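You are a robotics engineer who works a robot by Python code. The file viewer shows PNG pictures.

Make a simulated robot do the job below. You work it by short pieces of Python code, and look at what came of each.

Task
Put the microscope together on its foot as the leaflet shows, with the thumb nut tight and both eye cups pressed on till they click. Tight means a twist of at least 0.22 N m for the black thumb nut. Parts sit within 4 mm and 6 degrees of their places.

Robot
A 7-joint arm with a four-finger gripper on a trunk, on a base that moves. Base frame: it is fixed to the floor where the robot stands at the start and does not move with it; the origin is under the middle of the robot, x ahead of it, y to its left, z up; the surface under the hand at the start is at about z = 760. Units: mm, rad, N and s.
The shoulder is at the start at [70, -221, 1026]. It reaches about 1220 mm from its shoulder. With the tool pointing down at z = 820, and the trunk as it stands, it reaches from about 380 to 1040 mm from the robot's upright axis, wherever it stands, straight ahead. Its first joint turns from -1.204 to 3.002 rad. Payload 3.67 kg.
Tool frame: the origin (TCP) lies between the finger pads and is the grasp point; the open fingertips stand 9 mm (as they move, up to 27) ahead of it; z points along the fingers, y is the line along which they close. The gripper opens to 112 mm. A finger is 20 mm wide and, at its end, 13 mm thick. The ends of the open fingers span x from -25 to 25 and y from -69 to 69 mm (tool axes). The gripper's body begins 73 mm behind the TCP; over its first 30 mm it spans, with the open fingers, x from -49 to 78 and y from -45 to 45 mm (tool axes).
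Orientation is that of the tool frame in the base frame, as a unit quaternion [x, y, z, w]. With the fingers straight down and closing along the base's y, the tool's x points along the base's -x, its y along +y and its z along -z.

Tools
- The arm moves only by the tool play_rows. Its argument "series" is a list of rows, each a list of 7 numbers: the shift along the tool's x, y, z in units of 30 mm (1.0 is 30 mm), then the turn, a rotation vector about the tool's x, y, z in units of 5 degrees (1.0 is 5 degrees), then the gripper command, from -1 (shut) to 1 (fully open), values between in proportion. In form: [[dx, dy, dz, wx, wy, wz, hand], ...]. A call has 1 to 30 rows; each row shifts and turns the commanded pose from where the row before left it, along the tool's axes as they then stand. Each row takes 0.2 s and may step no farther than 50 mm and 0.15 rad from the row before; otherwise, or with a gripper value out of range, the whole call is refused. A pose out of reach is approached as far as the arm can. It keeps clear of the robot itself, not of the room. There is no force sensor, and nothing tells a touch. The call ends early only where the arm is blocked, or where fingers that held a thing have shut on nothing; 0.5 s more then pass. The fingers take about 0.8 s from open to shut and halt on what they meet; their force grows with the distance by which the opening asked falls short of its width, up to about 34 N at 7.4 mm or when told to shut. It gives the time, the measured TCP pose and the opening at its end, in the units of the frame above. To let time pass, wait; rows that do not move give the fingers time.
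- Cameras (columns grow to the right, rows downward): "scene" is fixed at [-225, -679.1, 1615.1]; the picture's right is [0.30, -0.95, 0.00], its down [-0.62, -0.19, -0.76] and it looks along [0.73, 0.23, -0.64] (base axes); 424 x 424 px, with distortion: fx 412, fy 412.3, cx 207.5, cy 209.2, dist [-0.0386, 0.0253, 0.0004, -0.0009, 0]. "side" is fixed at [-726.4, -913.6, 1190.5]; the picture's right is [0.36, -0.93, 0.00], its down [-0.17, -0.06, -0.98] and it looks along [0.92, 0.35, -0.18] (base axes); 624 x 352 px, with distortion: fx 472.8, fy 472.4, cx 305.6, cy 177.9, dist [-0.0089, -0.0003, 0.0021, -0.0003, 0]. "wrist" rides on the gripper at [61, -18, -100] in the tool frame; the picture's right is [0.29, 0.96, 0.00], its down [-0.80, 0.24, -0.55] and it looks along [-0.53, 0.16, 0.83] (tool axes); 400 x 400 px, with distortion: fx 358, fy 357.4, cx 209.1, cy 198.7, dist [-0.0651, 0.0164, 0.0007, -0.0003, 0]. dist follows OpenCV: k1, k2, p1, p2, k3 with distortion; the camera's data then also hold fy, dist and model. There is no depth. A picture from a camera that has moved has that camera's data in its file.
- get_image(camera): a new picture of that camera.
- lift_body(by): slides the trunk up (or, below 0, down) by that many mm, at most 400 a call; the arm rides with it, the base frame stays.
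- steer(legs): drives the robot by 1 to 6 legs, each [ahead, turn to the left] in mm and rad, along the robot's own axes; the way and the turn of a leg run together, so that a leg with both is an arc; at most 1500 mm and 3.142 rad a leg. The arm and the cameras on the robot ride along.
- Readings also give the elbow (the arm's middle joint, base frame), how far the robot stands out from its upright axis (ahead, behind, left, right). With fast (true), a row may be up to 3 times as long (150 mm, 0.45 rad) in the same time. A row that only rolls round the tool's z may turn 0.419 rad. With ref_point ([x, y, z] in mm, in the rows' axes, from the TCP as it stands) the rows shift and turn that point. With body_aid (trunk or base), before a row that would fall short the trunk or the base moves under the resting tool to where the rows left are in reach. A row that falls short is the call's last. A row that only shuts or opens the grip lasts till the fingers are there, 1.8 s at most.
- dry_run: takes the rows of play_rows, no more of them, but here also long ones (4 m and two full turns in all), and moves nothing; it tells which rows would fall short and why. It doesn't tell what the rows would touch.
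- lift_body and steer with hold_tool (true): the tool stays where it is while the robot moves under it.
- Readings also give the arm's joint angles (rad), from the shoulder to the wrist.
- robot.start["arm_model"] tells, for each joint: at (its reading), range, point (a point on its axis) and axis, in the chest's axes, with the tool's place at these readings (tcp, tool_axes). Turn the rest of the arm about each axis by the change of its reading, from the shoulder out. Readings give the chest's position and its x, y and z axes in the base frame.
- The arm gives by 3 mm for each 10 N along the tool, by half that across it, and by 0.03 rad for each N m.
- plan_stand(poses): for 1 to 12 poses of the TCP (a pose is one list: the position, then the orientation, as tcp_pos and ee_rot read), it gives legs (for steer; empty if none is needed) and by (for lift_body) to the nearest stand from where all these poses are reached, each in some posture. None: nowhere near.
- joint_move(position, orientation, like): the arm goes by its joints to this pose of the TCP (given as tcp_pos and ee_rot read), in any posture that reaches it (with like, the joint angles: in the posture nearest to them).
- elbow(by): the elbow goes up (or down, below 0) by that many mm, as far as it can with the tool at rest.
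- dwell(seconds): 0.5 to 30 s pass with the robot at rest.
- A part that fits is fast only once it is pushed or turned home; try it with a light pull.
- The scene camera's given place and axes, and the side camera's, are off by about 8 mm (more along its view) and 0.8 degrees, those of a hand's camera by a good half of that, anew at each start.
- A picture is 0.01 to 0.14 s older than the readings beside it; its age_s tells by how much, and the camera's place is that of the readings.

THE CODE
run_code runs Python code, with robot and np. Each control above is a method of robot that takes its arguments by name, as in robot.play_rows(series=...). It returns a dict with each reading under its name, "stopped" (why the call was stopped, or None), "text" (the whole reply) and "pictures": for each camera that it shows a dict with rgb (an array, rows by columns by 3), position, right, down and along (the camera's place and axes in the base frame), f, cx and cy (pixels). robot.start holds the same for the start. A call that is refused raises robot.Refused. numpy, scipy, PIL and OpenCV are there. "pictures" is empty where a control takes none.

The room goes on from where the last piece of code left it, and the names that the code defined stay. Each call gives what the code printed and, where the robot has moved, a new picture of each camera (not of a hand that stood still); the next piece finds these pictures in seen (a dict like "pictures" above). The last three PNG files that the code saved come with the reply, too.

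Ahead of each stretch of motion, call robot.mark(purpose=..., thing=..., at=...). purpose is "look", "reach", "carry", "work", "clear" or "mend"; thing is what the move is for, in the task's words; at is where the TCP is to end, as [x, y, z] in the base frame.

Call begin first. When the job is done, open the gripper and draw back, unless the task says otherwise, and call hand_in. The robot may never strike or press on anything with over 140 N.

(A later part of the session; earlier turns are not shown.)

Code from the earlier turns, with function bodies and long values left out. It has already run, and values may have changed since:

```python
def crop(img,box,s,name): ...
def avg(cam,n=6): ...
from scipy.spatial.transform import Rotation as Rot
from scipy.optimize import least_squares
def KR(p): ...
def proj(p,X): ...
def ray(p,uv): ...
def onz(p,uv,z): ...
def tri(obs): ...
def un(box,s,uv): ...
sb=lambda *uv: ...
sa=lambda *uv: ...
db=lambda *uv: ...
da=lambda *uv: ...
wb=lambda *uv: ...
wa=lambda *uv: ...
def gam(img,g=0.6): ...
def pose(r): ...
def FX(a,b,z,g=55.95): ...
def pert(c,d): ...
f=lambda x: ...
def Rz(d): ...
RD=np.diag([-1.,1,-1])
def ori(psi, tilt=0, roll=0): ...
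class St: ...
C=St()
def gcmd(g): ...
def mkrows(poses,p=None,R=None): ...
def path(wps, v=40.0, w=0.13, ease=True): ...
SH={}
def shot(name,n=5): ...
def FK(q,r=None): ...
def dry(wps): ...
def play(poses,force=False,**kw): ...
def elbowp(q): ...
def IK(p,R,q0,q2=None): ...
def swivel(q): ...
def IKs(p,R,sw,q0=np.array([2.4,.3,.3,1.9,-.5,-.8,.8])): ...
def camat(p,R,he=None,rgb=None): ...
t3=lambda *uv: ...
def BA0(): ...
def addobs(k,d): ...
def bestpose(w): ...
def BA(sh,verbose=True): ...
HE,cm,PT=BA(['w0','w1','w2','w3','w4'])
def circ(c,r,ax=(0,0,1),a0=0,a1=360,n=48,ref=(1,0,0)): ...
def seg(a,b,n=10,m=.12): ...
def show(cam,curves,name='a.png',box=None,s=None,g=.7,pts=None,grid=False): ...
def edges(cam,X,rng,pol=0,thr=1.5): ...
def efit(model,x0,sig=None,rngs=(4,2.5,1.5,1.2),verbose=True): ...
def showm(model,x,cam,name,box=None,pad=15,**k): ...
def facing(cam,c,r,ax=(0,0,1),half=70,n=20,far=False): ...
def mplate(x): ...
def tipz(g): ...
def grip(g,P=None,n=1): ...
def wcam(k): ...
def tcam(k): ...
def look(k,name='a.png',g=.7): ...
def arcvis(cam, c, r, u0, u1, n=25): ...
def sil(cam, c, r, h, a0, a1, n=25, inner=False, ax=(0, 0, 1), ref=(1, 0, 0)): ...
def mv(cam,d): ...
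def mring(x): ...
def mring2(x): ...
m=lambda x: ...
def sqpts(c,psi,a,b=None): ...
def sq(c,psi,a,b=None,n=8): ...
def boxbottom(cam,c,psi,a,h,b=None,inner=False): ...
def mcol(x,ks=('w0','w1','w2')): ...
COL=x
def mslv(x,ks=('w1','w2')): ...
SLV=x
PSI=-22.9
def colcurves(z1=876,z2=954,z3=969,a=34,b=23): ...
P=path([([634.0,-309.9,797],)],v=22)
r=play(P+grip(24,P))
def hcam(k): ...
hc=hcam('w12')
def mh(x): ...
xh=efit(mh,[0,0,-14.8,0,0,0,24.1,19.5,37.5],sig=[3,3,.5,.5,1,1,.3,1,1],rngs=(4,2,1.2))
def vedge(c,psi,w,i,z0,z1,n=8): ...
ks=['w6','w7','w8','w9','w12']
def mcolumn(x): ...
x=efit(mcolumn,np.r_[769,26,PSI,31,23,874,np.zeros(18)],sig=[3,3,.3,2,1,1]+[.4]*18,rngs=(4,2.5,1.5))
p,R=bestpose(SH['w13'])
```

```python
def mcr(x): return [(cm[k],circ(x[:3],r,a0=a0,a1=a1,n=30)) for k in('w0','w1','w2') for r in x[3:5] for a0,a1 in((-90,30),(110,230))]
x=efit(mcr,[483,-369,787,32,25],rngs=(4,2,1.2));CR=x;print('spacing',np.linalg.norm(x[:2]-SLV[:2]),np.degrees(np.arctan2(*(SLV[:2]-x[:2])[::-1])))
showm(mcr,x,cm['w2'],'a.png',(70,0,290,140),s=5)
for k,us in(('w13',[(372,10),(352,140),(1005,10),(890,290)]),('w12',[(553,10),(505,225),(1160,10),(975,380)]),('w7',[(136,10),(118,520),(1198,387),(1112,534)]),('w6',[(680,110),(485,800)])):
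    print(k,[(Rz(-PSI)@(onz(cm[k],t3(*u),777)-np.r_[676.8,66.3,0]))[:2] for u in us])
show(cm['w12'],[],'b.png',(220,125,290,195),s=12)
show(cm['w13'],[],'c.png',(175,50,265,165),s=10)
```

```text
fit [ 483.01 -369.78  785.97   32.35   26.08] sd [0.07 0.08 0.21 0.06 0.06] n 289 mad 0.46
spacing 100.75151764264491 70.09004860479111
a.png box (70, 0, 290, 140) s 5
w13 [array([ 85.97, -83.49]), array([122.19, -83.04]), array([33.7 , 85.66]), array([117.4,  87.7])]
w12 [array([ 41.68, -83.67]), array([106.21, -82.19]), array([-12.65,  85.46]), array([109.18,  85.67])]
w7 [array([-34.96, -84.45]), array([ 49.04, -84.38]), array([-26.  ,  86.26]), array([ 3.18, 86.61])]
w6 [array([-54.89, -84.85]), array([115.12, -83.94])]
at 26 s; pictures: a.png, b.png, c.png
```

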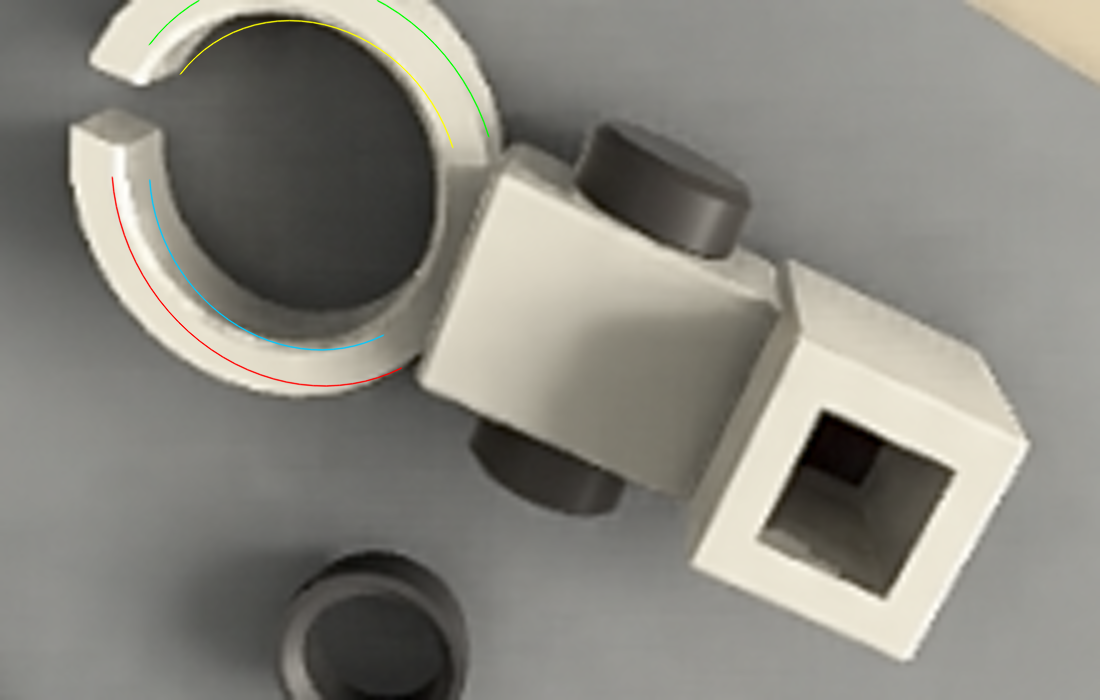

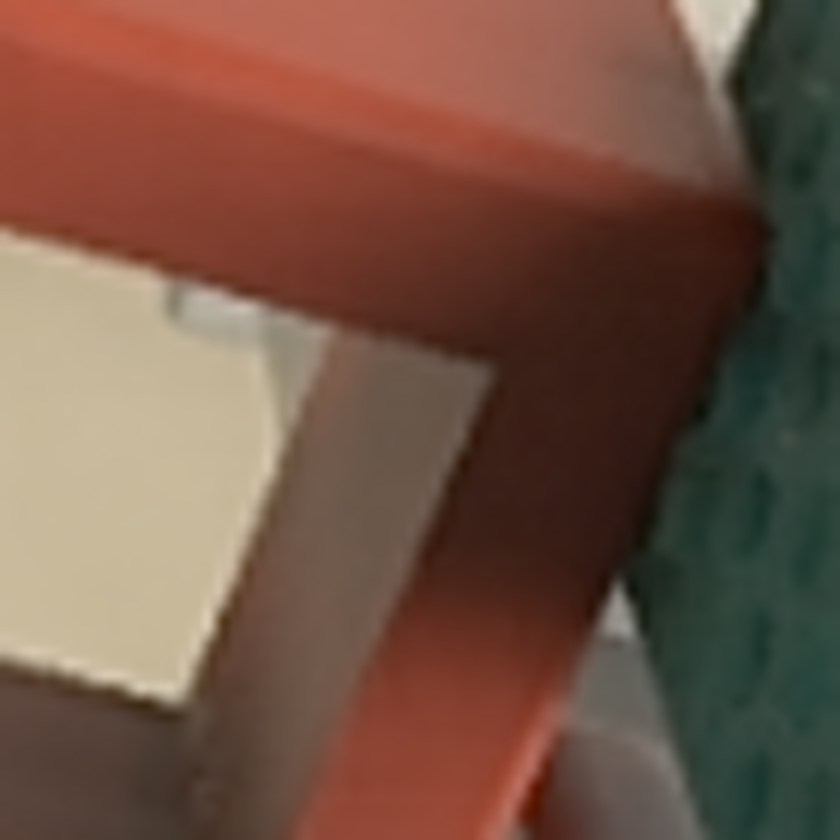

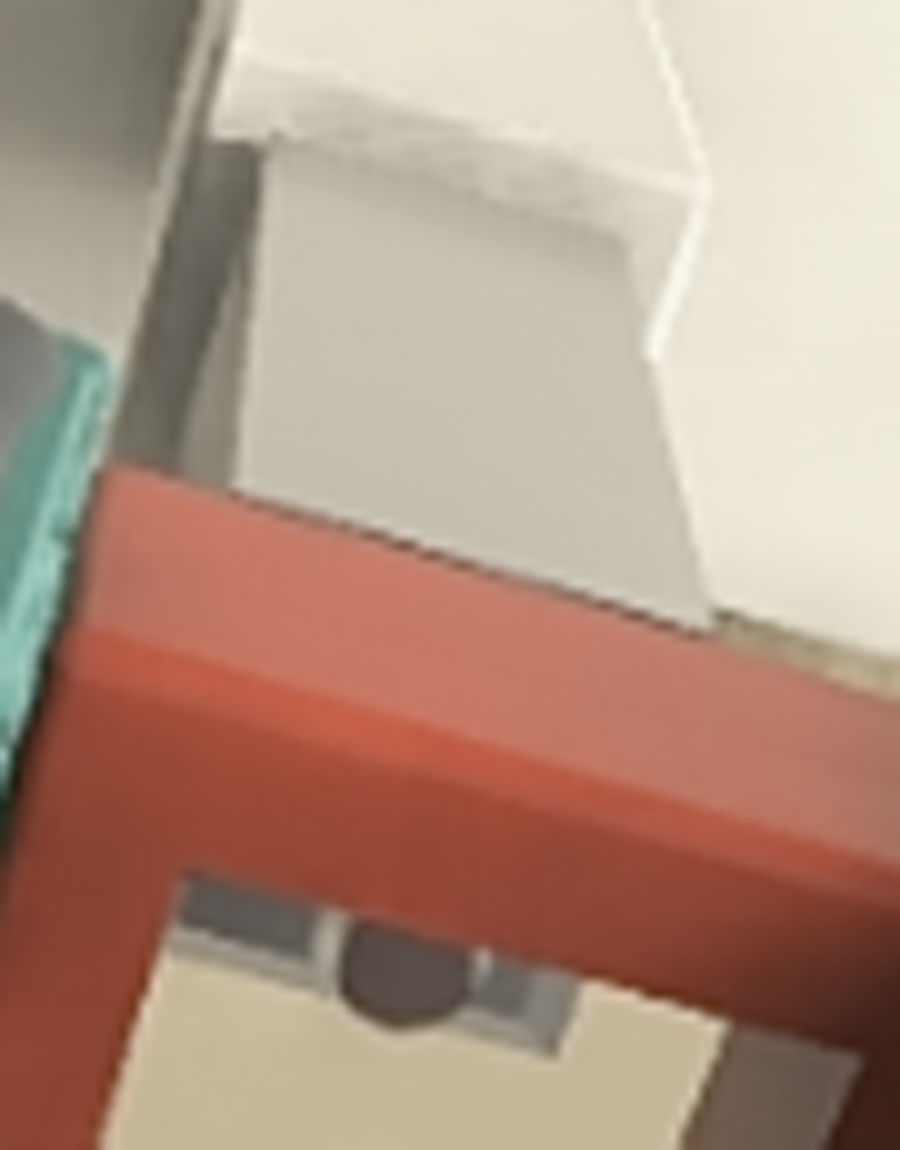

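```python
PSI=-22.6;U=np.array([np.cos(np.radians(PSI)),np.sin(np.radians(PSI)),0]);V=np.array([-U[1],U[0],0])
u13=lambda *uv:un((175,50),10,uv);u9=lambda *uv:un((150,215),6,uv)
p13=bestpose(SH['w13'])[0];L=lambda X:Rz(-PSI)@(X-np.r_[p13[:2],0])
for a,b in(((268,140),(293,847)),((625,240),(568,887)),((712,185),(636,855)),((228,55),(262,790))):
    X,e=tri([(cm['w13'],u13(*a)),(cm['w9'],u9(*b))]);print(L(X),e)
print('shoulder far right corner',[L(onz(cm['w12'],un((220,125),12,(170,322)),z)) for z in(871,873,875)])
for z in(944,947,950,953):print(z,[L(onz(cm['w13'],u13(*u),z))[:2] for u in[(715,632),(233,488),(558,1057),(172,955),(583,990)]])
for z in(964,967,970):print(z,[L(onz(cm['w13'],u13(*u),z))[:2] for u in[(405,968),(338,955),(473,980),(392,1029)]])
for k,us in(('w7',[(452,765),(606,798)]),('w12',[(722,238),(812,263)]),('w13',[(606,95),(712,127)])):print(k,[L(onz(cm[k],t3(*u),777.5))[:2] for u in us])
```

```text
[ -6.72 -11.24 872.26] [-0.49 -0.01  0.38  0.  ]
[ -7.3   12.92 872.29] [-0.59  0.01  0.46 -0.01]
[-12.17  17.38 871.5 ] [-0.51  0.01  0.4  -0.01]
[-10.68 -15.04 870.08] [-0.38 -0.01  0.29  0.  ]
shoulder far right corner [array([ 22.33, -15.23, 871.  ]), array([ 21.44, -15.65, 873.  ]), array([ 20.54, -16.07, 875.  ])]
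944 [array([-6.71, 13.44]), array([ -6.83, -11.02]), array([17.5 , 13.44]), array([17.67, -7.39]), array([13.46, 13.46])]
947 [array([-7.67, 12.83]), array([ -7.79, -11.2 ]), array([16.11, 12.83]), array([16.28, -7.63]), array([12.14, 12.84])]
950 [array([-8.63, 12.22]), array([ -8.75, -11.37]), array([14.71, 12.22]), array([14.88, -7.87]), array([10.82, 12.23])]
953 [array([-9.59, 11.61]), array([ -9.71, -11.55]), array([13.32, 11.61]), array([13.48, -8.11]), array([ 9.5 , 11.62])]
964 [array([5.94, 1.3 ]), array([ 6.2, -1.8]), array([5.62, 4.43]), array([9.05, 1.63])]
967 [array([4.59, 0.85]), array([ 4.85, -2.18]), array([4.28, 3.92]), array([7.64, 1.18])]
970 [array([3.25, 0.4 ]), array([ 3.49, -2.57]), array([2.94, 3.41]), array([6.23, 0.72])]
w7 [array([-11.19, -16.  ]), array([-10.81,  16.75])]
w12 [array([-10.98, -14.42]), array([-11.98,  16.24])]
w13 [array([-11.9 , -14.31]), array([-12.4 ,  17.82])]
at 26 s; pictures: none, as the robot has not moved
```

```python
tp=C.p+4.2*U+1.05*V;tp[2]=987
robot.mark(purpose='carry',thing='red collar',at=[tp[0],tp[1],907])
play(path([(tp+[0,0,15],ori(PSI)),(tp,)],v=14));look('w14',None)
show(cm['w14'],[],'a.png',(150,60,300,240),s=7)
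```

```text
t 27.3 tcp [774.9  28.3 987.2] err [1.12 1.94 0.2 ] rot err(deg,base) [0. 0. 0.] gap 38.0 q [2.314, 0.051, 0.565, 1.604, -0.574, -0.894, 1.152]
w14 cam in tool(read) [ 60.38 -18.63 -96.8 ] (cmd) [ 60.09 -16.41 -97.  ]
at 27 s; pictures: scene, wrist, side, a.png
```

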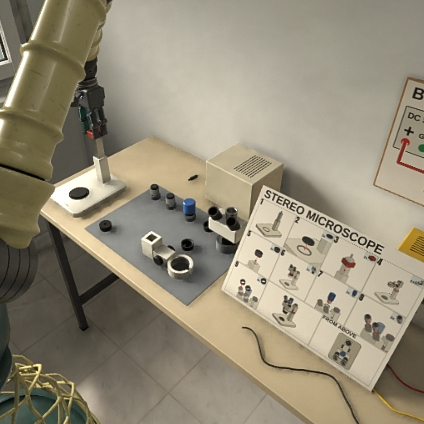

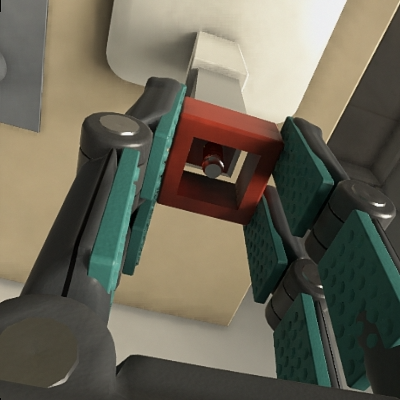

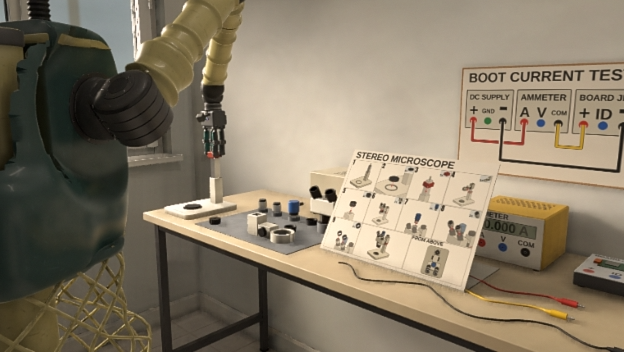

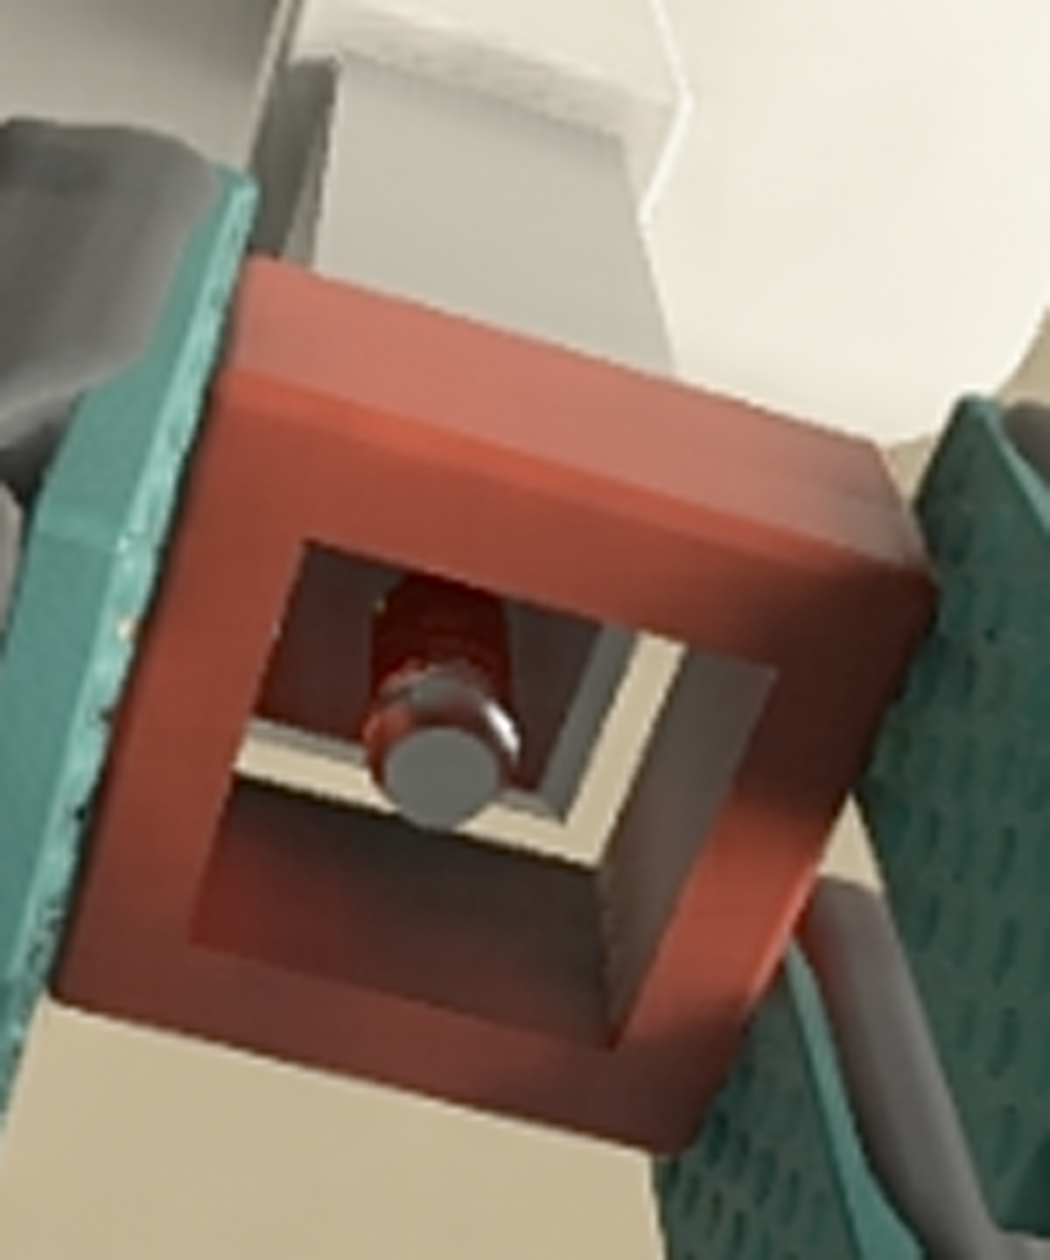

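```python
hc=hcam('w14');uu=lambda *uv:un((150,60),7,uv)
for z in(-38,-39.5,-41):print(z,[onz(hc,uu(*u),z)[:2] for u in[(565,824),(640,632),(246,740)]])
print('hole bottom',[onz(hc,uu(*u),-34)[:2] for u in[(594,866),(684,648),(234,775)]])
print('col base',[onz(hc,uu(*u),872.3-987)[:2] for u in[(338,60),(622,140)]])
def onplane(c,uv,n,d):
    o,r=ray(c,uv);n=np.array(n,float);return o+r*(d-n@o)/(n@r)
print('front edges',[onplane(hc,uu(*u),[1,0,0],-12) for u in[(313,268),(673,372)]])
for z in(-17,-19,-21):print(z,[onz(hc,uu(*u),z)[:2] for u in[(442,778),(384,765),(500,790)]])
```

```text
-38 [array([11.71,  9.95]), array([-2.02,  9.95]), array([ 11.81, -10.43])]
-39.5 [array([12.52, 10.29]), array([-1.37, 10.29]), array([ 12.61, -10.31])]
-41 [array([13.32, 10.64]), array([-0.71, 10.64]), array([ 13.42, -10.19])]
hole bottom [array([11.84, 11.65]), array([-3.55, 11.78]), array([ 12.14, -10.83])]
col base [array([-10.34, -13.36]), array([-10.99,  11.05])]
front edges [array([-12.  , -13.58, -55.06]), array([-12.  ,   9.95, -55.75])]
-17 [array([-0.3 , -1.88]), array([-0.16, -4.95]), array([-0.5,  1.2])]
-19 [array([ 0.76, -1.53]), array([ 0.91, -4.67]), array([0.55, 1.6 ])]
-21 [array([ 1.82, -1.19]), array([ 1.97, -4.38]), array([1.61, 1.99])]
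at 27 s; pictures: none, as the robot has not moved
```

```python
tp=C.p+.8*U-1.2*V
play(path([(tp-[0,0,2],),(tp-[0,0,14],)],v=4,ease=False));look('w15',None)
show(cm['w15'],[],'a.png',(150,60,300,240),s=6)
```

```text
t 28.3 tcp [774.1  25.8 973.1] err [0.04 0.86 0.1 ] rot err(deg,base) [0.04 0.22 0.11] gap 38.0 q [2.299, 0.047, 0.555, 1.607, -0.576, -0.876, 1.15]
w15 cam in tool(read) [ 60.42 -17.67 -98.55] (cmd) [ 60.29 -16.91 -98.9 ]
at 28 s; pictures: scene, wrist, side, a.png
```

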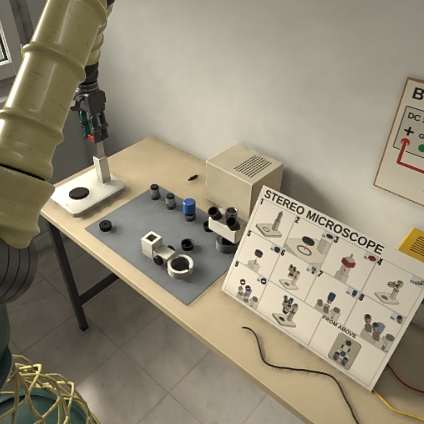

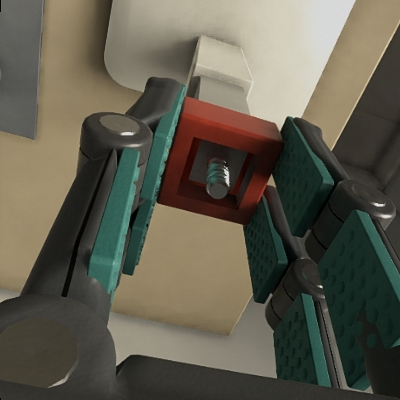

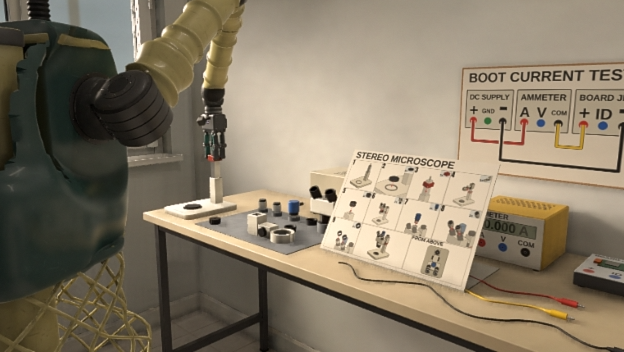

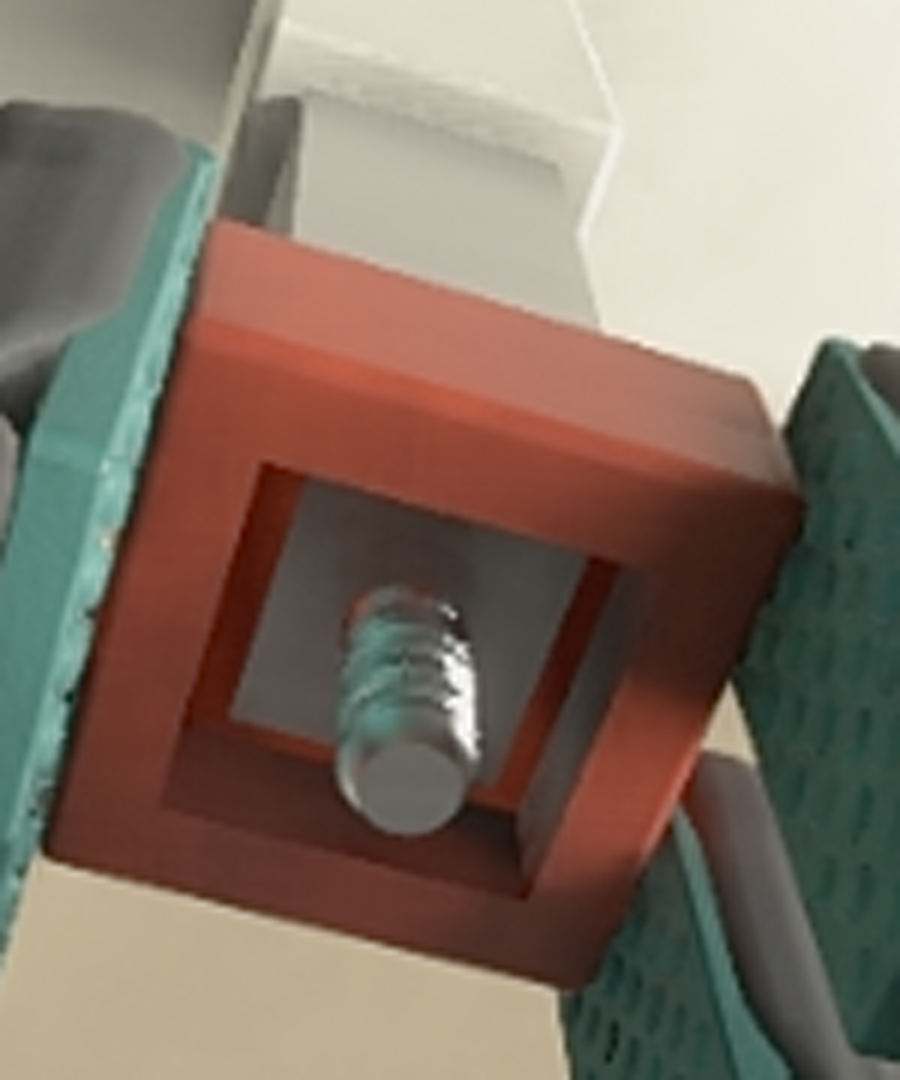

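```python
COLP=C.p.copy();tp=C.p.copy();tp[2]=906
robot.mark(purpose='carry',thing='red collar',at=tp.tolist())
play(path([(tp,)],v=18));look('w16',None)
show(cm['w16'],[],'a.png',(100,60,330,400),s=3)
```

```text
t 29.8 tcp [773.2  25.3 908.5] err [-0.86  0.36  2.5 ] rot err(deg,base) [0.13 0.09 0.11] gap 38.0 q [2.224, 0.021, 0.522, 1.609, -0.609, -0.789, 1.175]
w16 cam in tool(read) [ 60.63 -16.83 -98.88] (cmd) [  61.29  -17.11 -101.5 ]
at 30 s; pictures: scene, wrist, side, a.png
```

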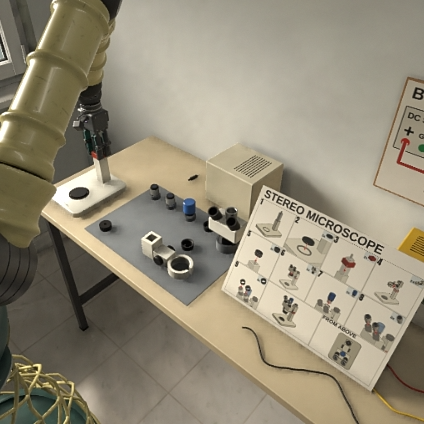

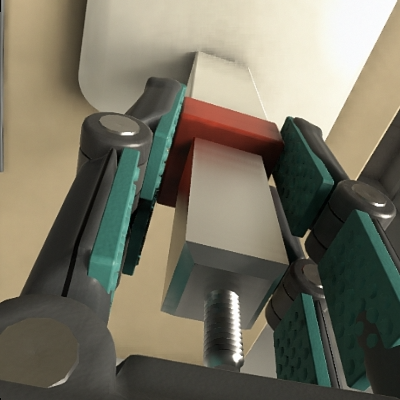

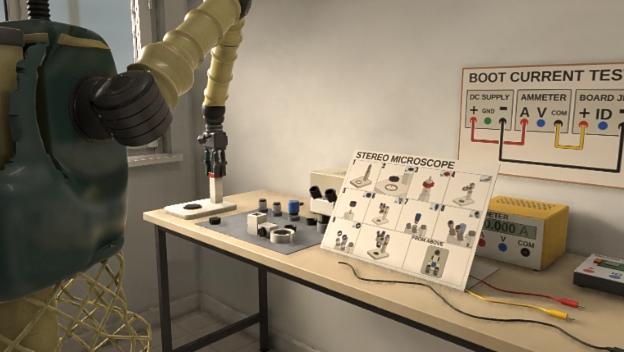

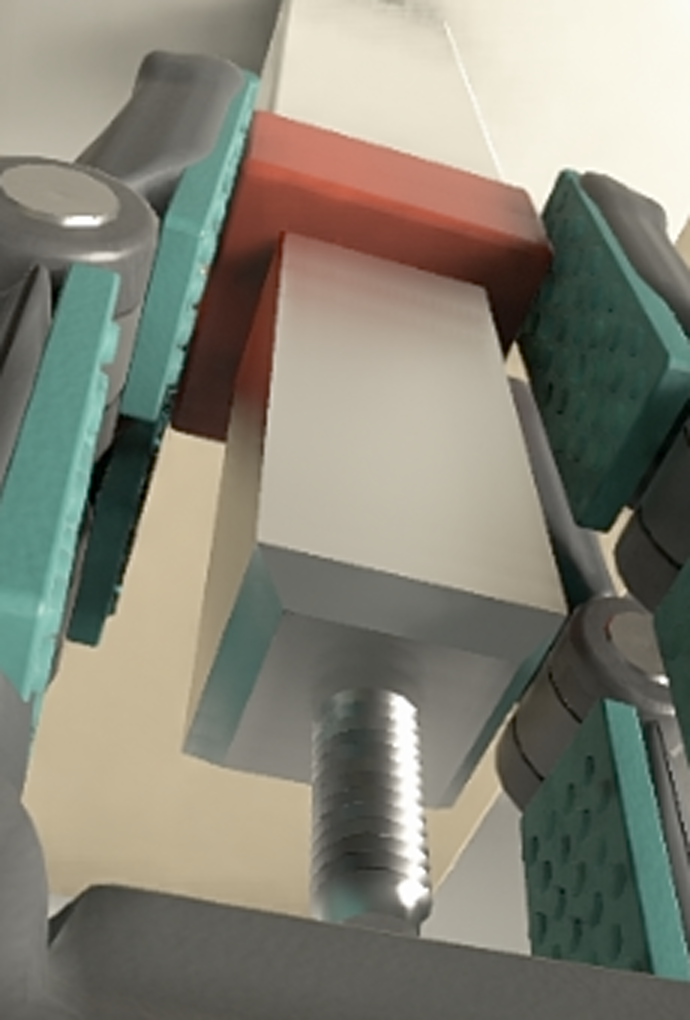

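```python
hc=hcam('w16');uu=lambda *uv:un((100,60),3,uv)
def f(x):
    A=sqpts([x[0],x[1],x[2]],x[5],23.7);B=sqpts([x[0],x[1],x[3]],x[5],x[4])
    return (proj(hc,[A[2],A[1],A[3],B[2],B[1],B[3]])-[uu(*u) for u in[(258,544),(566,616),(183,749),(284,610),(525,662),(222,763)]]).ravel()
r=least_squares(f,[0,0,39,43,19,0]);print(r.x,r.fun);CT=r.x
print([onplane(hc,uu(*u),[1,0,0],-4) for u in[(358,690),(365,885)]],[onplane(hc,uu(*u),[1,0,0],0) for u in[(312,800),(426,810)]])
show(hc,[],'a.png',(190,275,260,380),s=10,g=.8)
c=cm['w2'];u2=lambda *uv:un((70,0),5,uv)
LC=lambda X:Rz(-70.4)@(X-np.r_[SLV[:2],0])
for n,a,b in(('bridge far-ring',(945,389),(418,382)),('bridge near-ring',(1010,307),(502,175)),('bridge near-slv',(1099,371),(780,305)),('slot in A',(860,251),(141,85)),('slot out A',(840,234),(89,62)),('slot out B',(826,256),(70,127)),('slot in B',(847,272),(122,147))):
    X,e=tri([(cm['w1'],t3(*a)),(c,u2(*b))]);print(n,LC(X),e)
x=efit(mcr,[484.5,-370,791,35.5,26.5],rngs=(4,2,1.2));CR=x;print(LC(x[:3]));showm(mcr,x,cm['w1'],'b.png',(255,50,400,185),s=7)
```

```text
[ 0.36  0.15 37.88 40.81 18.14 -0.51] [ 0.51 -0.47 -0.06 -0.06  0.25  0.6   0.27 -0.79 -0.84 -0.   -0.16  0.93]
[array([-4.  , -1.92, 42.46]), array([-4.  , -1.78, 58.11])] [array([ 0. , -4.1, 49.6]), array([ 0.  ,  4.33, 48.61])]
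bridge far-ring [-71.97 -18.52 798.95] [ 0.47 -1.34 -0.2   0.96]
bridge near-ring [-71.23  19.1  798.18] [-0.32  0.72  0.14 -0.51]
bridge near-slv [-21.83  18.96 797.77] [-0.08  0.19  0.04 -0.13]
slot in A [-130.92    4.82  784.34] [ 0.16 -0.37 -0.07  0.27]
slot out A [-140.48    4.59  781.19] [-0.21  0.47  0.09 -0.35]
slot out B [-140.37   -5.68  783.08] [-0.41  1.    0.18 -0.73]
slot in B [-130.76   -4.88  786.54] [-0.06  0.15  0.03 -0.11]
fit [ 482.12 -373.37  786.3    35.08   26.39] sd [0.05 0.06 0.15 0.04 0.04] n 334 mad 0.23
[-104.42    0.18  786.3 ]
b.png box (255, 50, 400, 185) s 7
at 30 s; pictures: a.png, b.png
```

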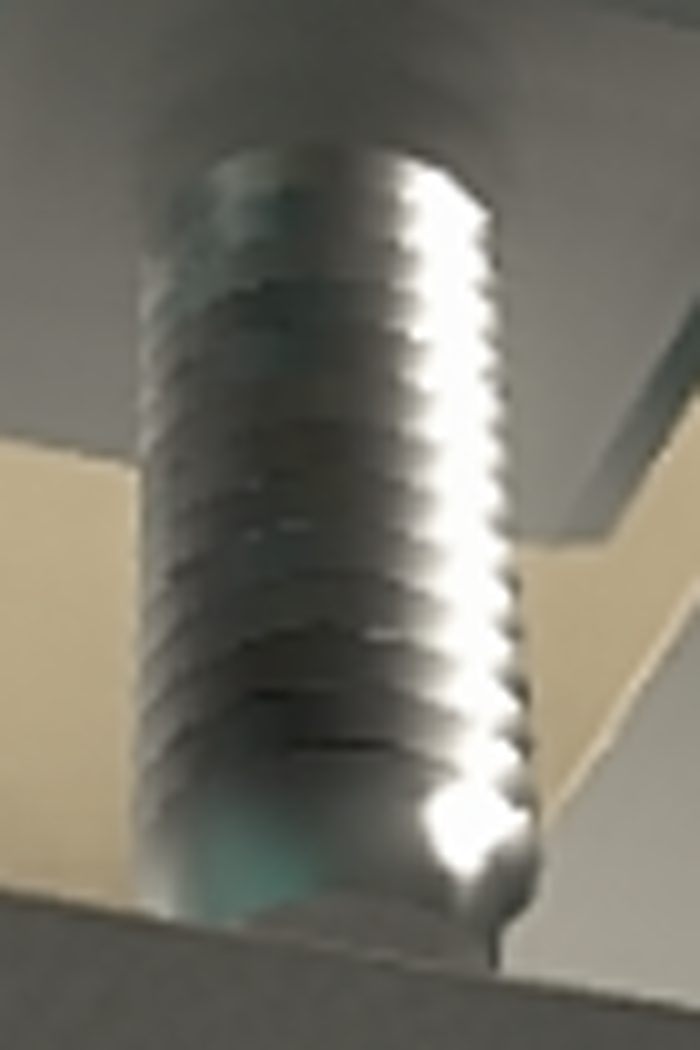

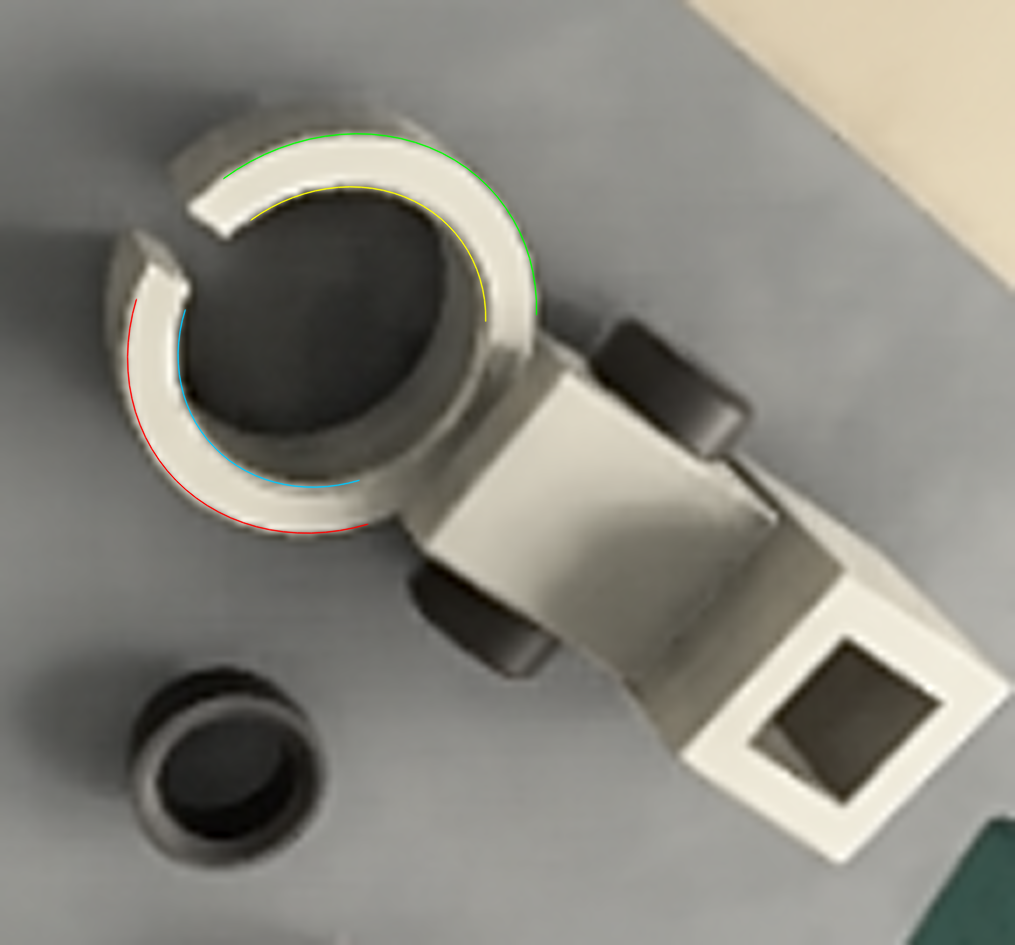

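```python
robot.mark(purpose='clear',thing='red collar',at=(C.p-55*U+[0,0,38]).tolist())
a=C.p.copy();P=grip(60);C.g=60.
full=P+path([(a-3*U+[0,0,18],),(a-55*U+[0,0,38],),([655,-20,940],ori(-2)),([530,-255,900],ori(62)),([517.3,-275,868],ori(70.4),62)],v=42,w=.135)
print(len(full),robot.dry_run(series=mkrows(full))['text'])
for q,Q,g in full[:6]:print(Rz(-PSI)@(q-a))
robot.mark(purpose='reach',thing='carrier',at=[517.3,-275,822])
play(full);look('w17','a.png')
```

```text
17 every row is in reach
[0. 0. 0.]
[-3.42  0.01 18.82]
[-41.2    2.24  36.15]
[-68.85 -11.73  37.72]
[-82.62 -44.3   36.36]
[-90.98 -80.4   34.43]
t 34.1 tcp [ 517.8 -275.6  868.4] err [ 0.5 -0.6  0.4] rot err(deg,base) [ 0.19  0.13 -0.19] gap 63.3 q [2.475, 0.67, 0.243, 2.346, -1.408, -0.679, -0.101]
w17 cam in tool(read) [ 60.83 -19.31 -97.8 ] (cmd) [ 61.52 -20.1  -98.  ]
at 34 s; pictures: scene, wrist, side, a.png
```

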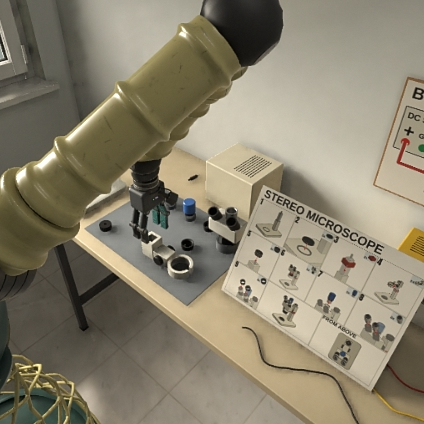

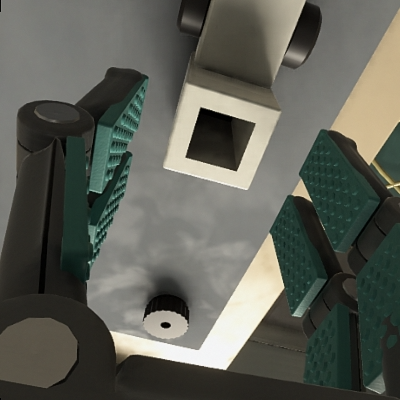

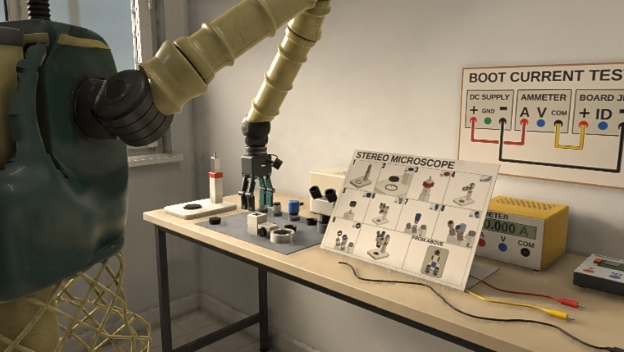

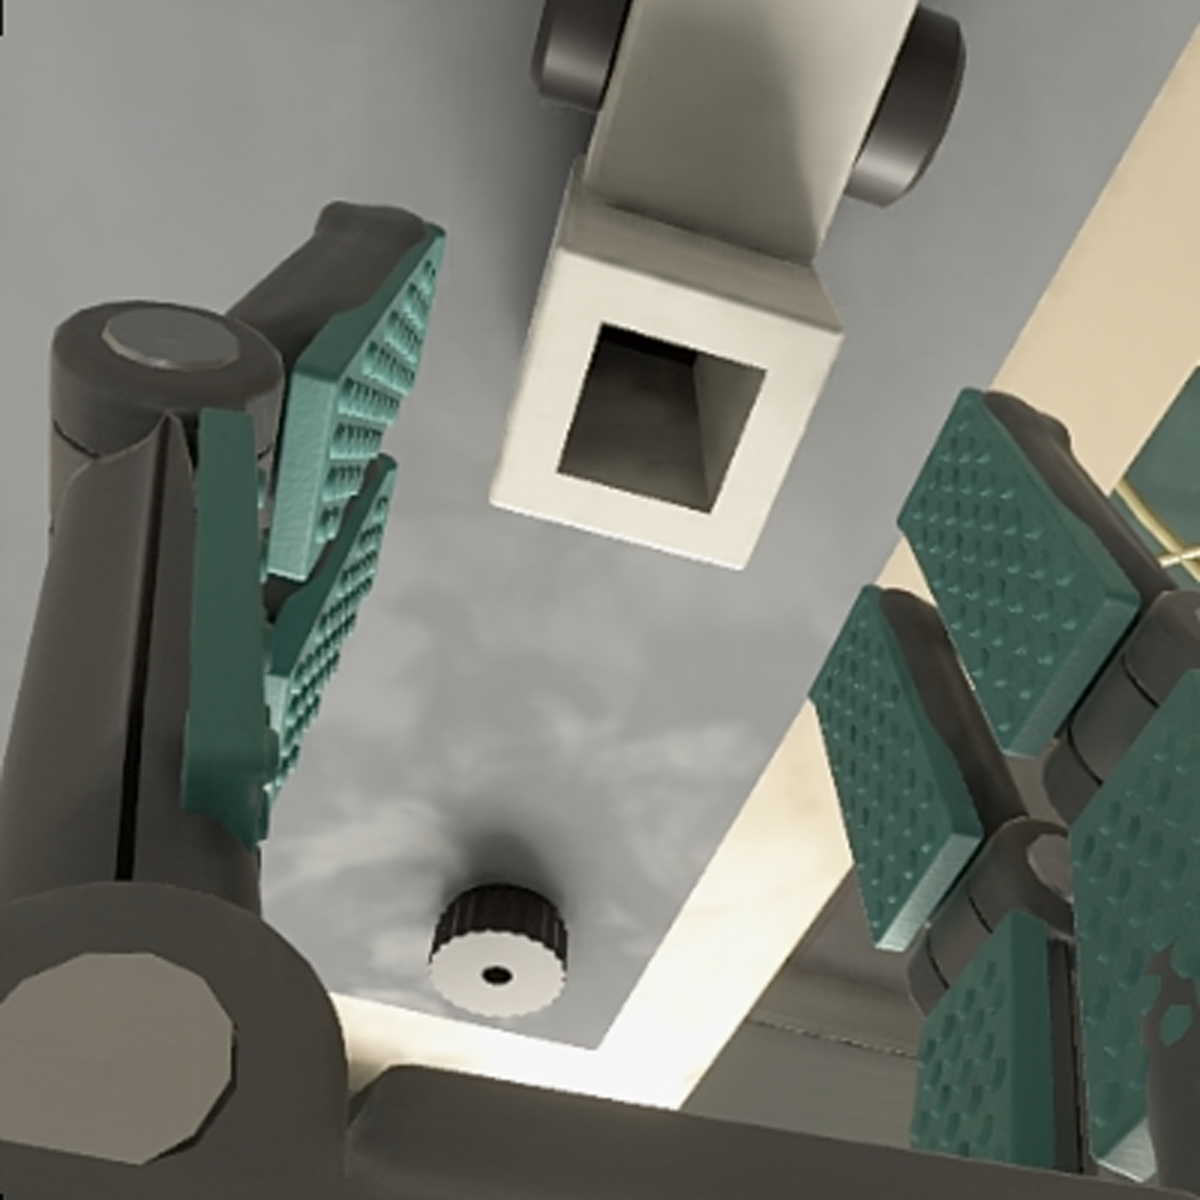

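```python
x=efit(lambda x:mslv(x,('w17',)),SLV,sig=[9,9,.7,9,.3,.2],rngs=(5,3,1.5));SLV2=x
addobs('w17',dict(nut=(496,975),matleft=(601,1051),sqA=(767,371),sqB=(713,514),sqC=(556,472),sqD=(602,320),sqOC=(489,504),sqOD=(558,246)))
addobs('w6',dict(nut=(49,37)));addobs('w12',dict(ep1=(117,348),pin=(97,619)));addobs('w13',dict(matfar=(162,380)))
addobs('w10',dict(redC=(724,531),redtop=(649,405),bluetop=(600,920)))
he,cm2,PT=BA(['w0','w1','w2','w3','w4','w6','w10','w12','w13','w17'])
for n in('nut','matleft','matfar','matnear','ep1','ep2','bluetop','cup1'):print(n,PT[n])
```

```text
fit [ 516.22 -274.57  822.07  -19.67   40.39   24.18] sd [0.03 0.3  0.66 0.18 0.2  0.12] n 64 mad 0.14
he [-0.22 -3.04  3.06  0.23 -0.17 -0.11]
S [-6.66 -0.66  5.26 -0.4  -0.67  1.04]
D [-1.8  -0.52 -3.12 -0.01  0.03  0.05]
w0 [ 0.17 -0.09  0.02 -0.04  0.02 -0.05]
w1 [-0.04  0.28 -0.08  0.08  0.02  0.08]
w2 [-0.1   0.35 -0.03  0.03  0.02  0.03]
w3 [-0.15 -0.58  0.31 -0.02 -0.05 -0.1 ]
w4 [-0.15  0.27 -0.5   0.01  0.02  0.02]
w6 [-0.3   0.05 -0.03  0.    0.01 -0.01]
w10 [-0.07 -0.06 -0.02 -0.    0.    0.  ]
w12 [ 0.13 -0.06  0.11 -0.02 -0.03  0.01]
w13 [ 0.1  -0.14  0.11 -0.03 -0.02  0.  ]
w17 [ 0.85 -0.09 -0.01 -0.   -0.01 -0.01]
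fingers [ 24.76   4.98   8.95 112.13  16.69  93.26  22.16  72.15] std 0.5897935330370414
nut [566.49 -94.08 780.09]
matleft [541.89 -33.22 764.15]
matfar [ 830.77 -149.6   760.84]
matnear [ 373.97 -434.23  762.79]
ep1 [ 759.27 -174.44  808.78]
ep2 [ 730.03 -243.46  808.56]
bluetop [ 695.92 -321.59  827.3 ]
cup1 [ 571.24 -361.17  778.14]
at 34 s; pictures: none, as the robot has not moved
```

```python
HE=he;cm.update({k:v for k,v in cm2.items()})
for k in SH:
    if k not in cm2: wcam(k)
robot.mark(purpose='reach',thing='carrier',at=[516.1,-274.5,821.5])
P=path([([516.1,-274.5,821.5],ori(70.35))],v=24);r=play(P+grip(26,P));look('w18',None)
assert 37<r['finger_gap']<43
robot.mark(purpose='carry',thing='carrier',at=[COLP[0],COLP[1],953])
play(path([([520,-270,885],ori(70.35)),([640,-130,1020],ori(20)),(np.r_[(COLP-10*U-45*V)[:2],1045],ori(PSI))],v=40,w=.125));look('w19','a.png')
crop(gam(SH['w18']['rgb'],.7),(0,0,400,400),2,'b.png')
```

```text
t 35.6 tcp [ 517.4 -273.8  821.7] err [1.3 0.7 0.2] rot err(deg,base) [ 0.12  0.23 -0.3 ] gap 42.3 q [2.368, 0.635, 0.232, 2.328, -1.531, -0.611, 0.005]
w18 cam in tool(read) [ 61.34 -18.56 -97.52] (cmd) [ 60.41 -19.66 -97.6 ]
t 39.3 tcp [ 748.   -13.2 1045.1] err [ 0.47 -0.44  0.1 ] rot err(deg,base) [-0.31 -0.4   0.11] gap 42.3 q [2.457, 0.077, 0.501, 1.696, -0.478, -0.902, 1.063]
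w19 cam in tool(read) [ 60.48 -18.37 -98.98] (cmd) [ 60.69 -18.48 -98.6 ]
at 39 s; pictures: scene, wrist, side, a.png, b.png
```

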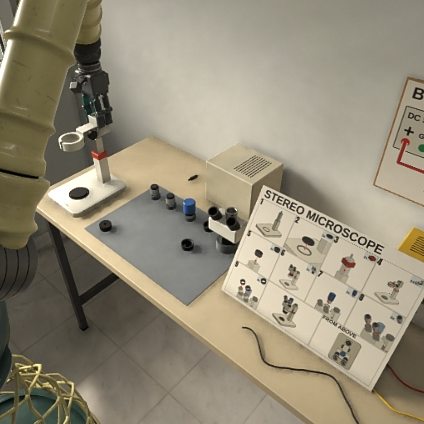

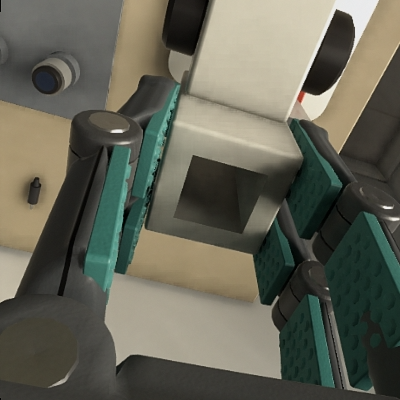

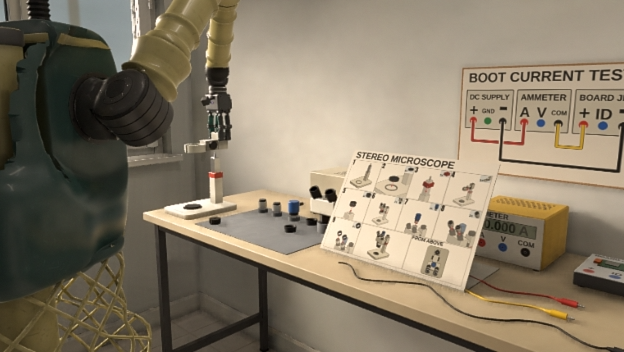

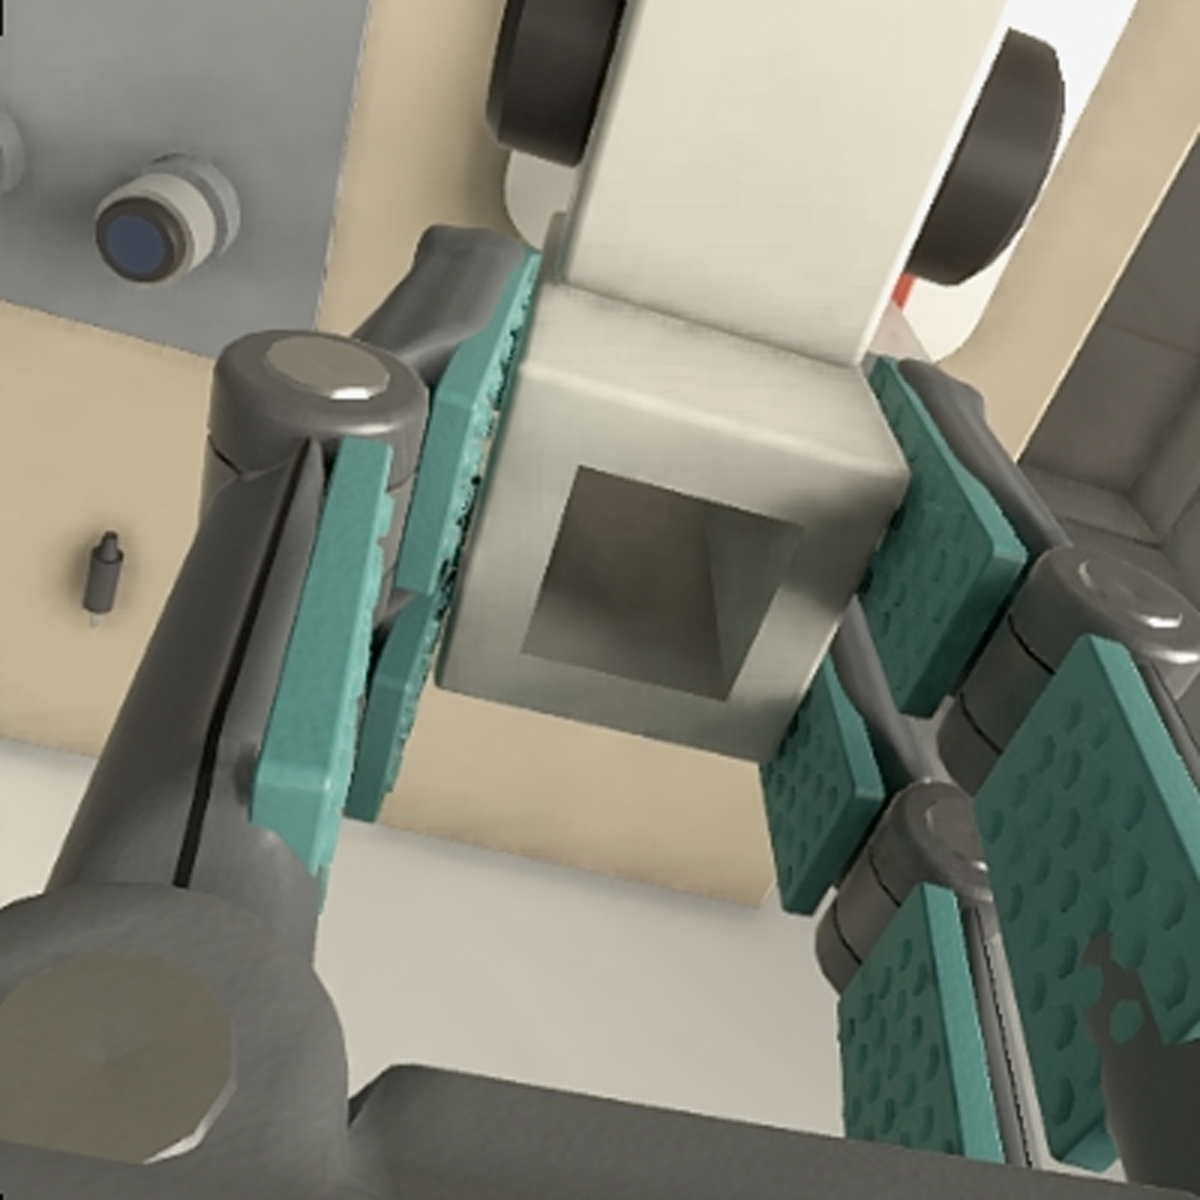

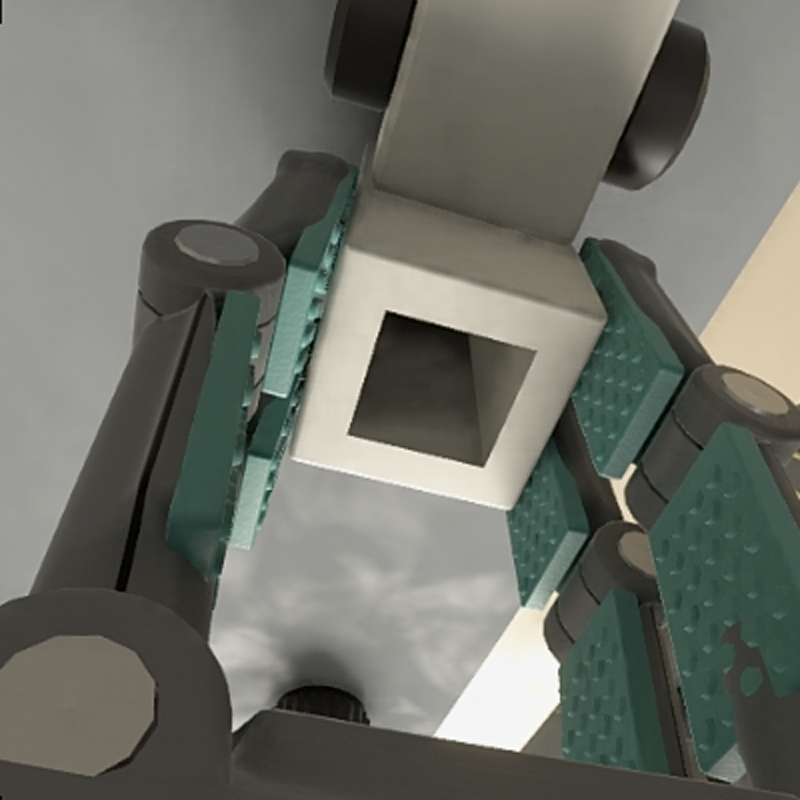

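```python
for k in('w18','w19'):
    hc=hcam(k)
    def mh(x):
        R=Rot.from_euler('xyz',x[3:6],degrees=True).as_matrix();z=np.zeros(3)
        cs=sq(z,0,x[6])+[vedge(z,0,x[6],0,-3,-40)]
        return [(hc,c@R.T+x[:3]) for c in cs]
    xh=efit(mh,[0,0,.6,0,0,0,24.2],sig=[3,3,.5,.5,.5,1,.2],rngs=(4,2,1.2))
hc=hcam('w15');xc=efit(lambda x:[(hc,c) for c in sq(x[:3],x[3],24.2)[:3]],[0,0,-14.8,0],sig=[2,2,.3,1],rngs=(3,1.5))
tp=COLP-(xh[0]-xc[0])*U-(xh[1]-xc[1])*V;tp[2]=1012;print(tp)
play(path([(tp+[0,0,27],ori(PSI,-.3)),(tp,)],v=18));look('w20','a.png')
```

```text
fit [-1.14 -0.13  0.66 -0.23  0.05  0.16 24.25] sd [0.27 0.1  0.43 0.22 0.28 0.16 0.12] n 40 mad 0.07
fit [-1.17 -0.15  0.7  -0.14  0.02  0.17 24.28] sd [0.28 0.1  0.45 0.23 0.29 0.17 0.12] n 37 mad 0.06
fit [ -0.15  -0.36 -14.71   0.04] sd [0.11 0.05 0.23 0.27] n 23 mad 0.09
[ 774.92   24.36 1012.  ]
t 41.0 tcp [ 774.8   23.9 1011.3] err [-0.12 -0.46 -0.7 ] rot err(deg,base) [ 0.24 -0.23  0.  ] gap 42.3 q [2.367, 0.019, 0.517, 1.599, -0.469, -0.899, 1.073]
w20 cam in tool(read) [ 61.27 -16.16 -99.2 ] (cmd) [ 61.41 -17.18 -98.28]
at 41 s; pictures: scene, wrist, side, a.png
```

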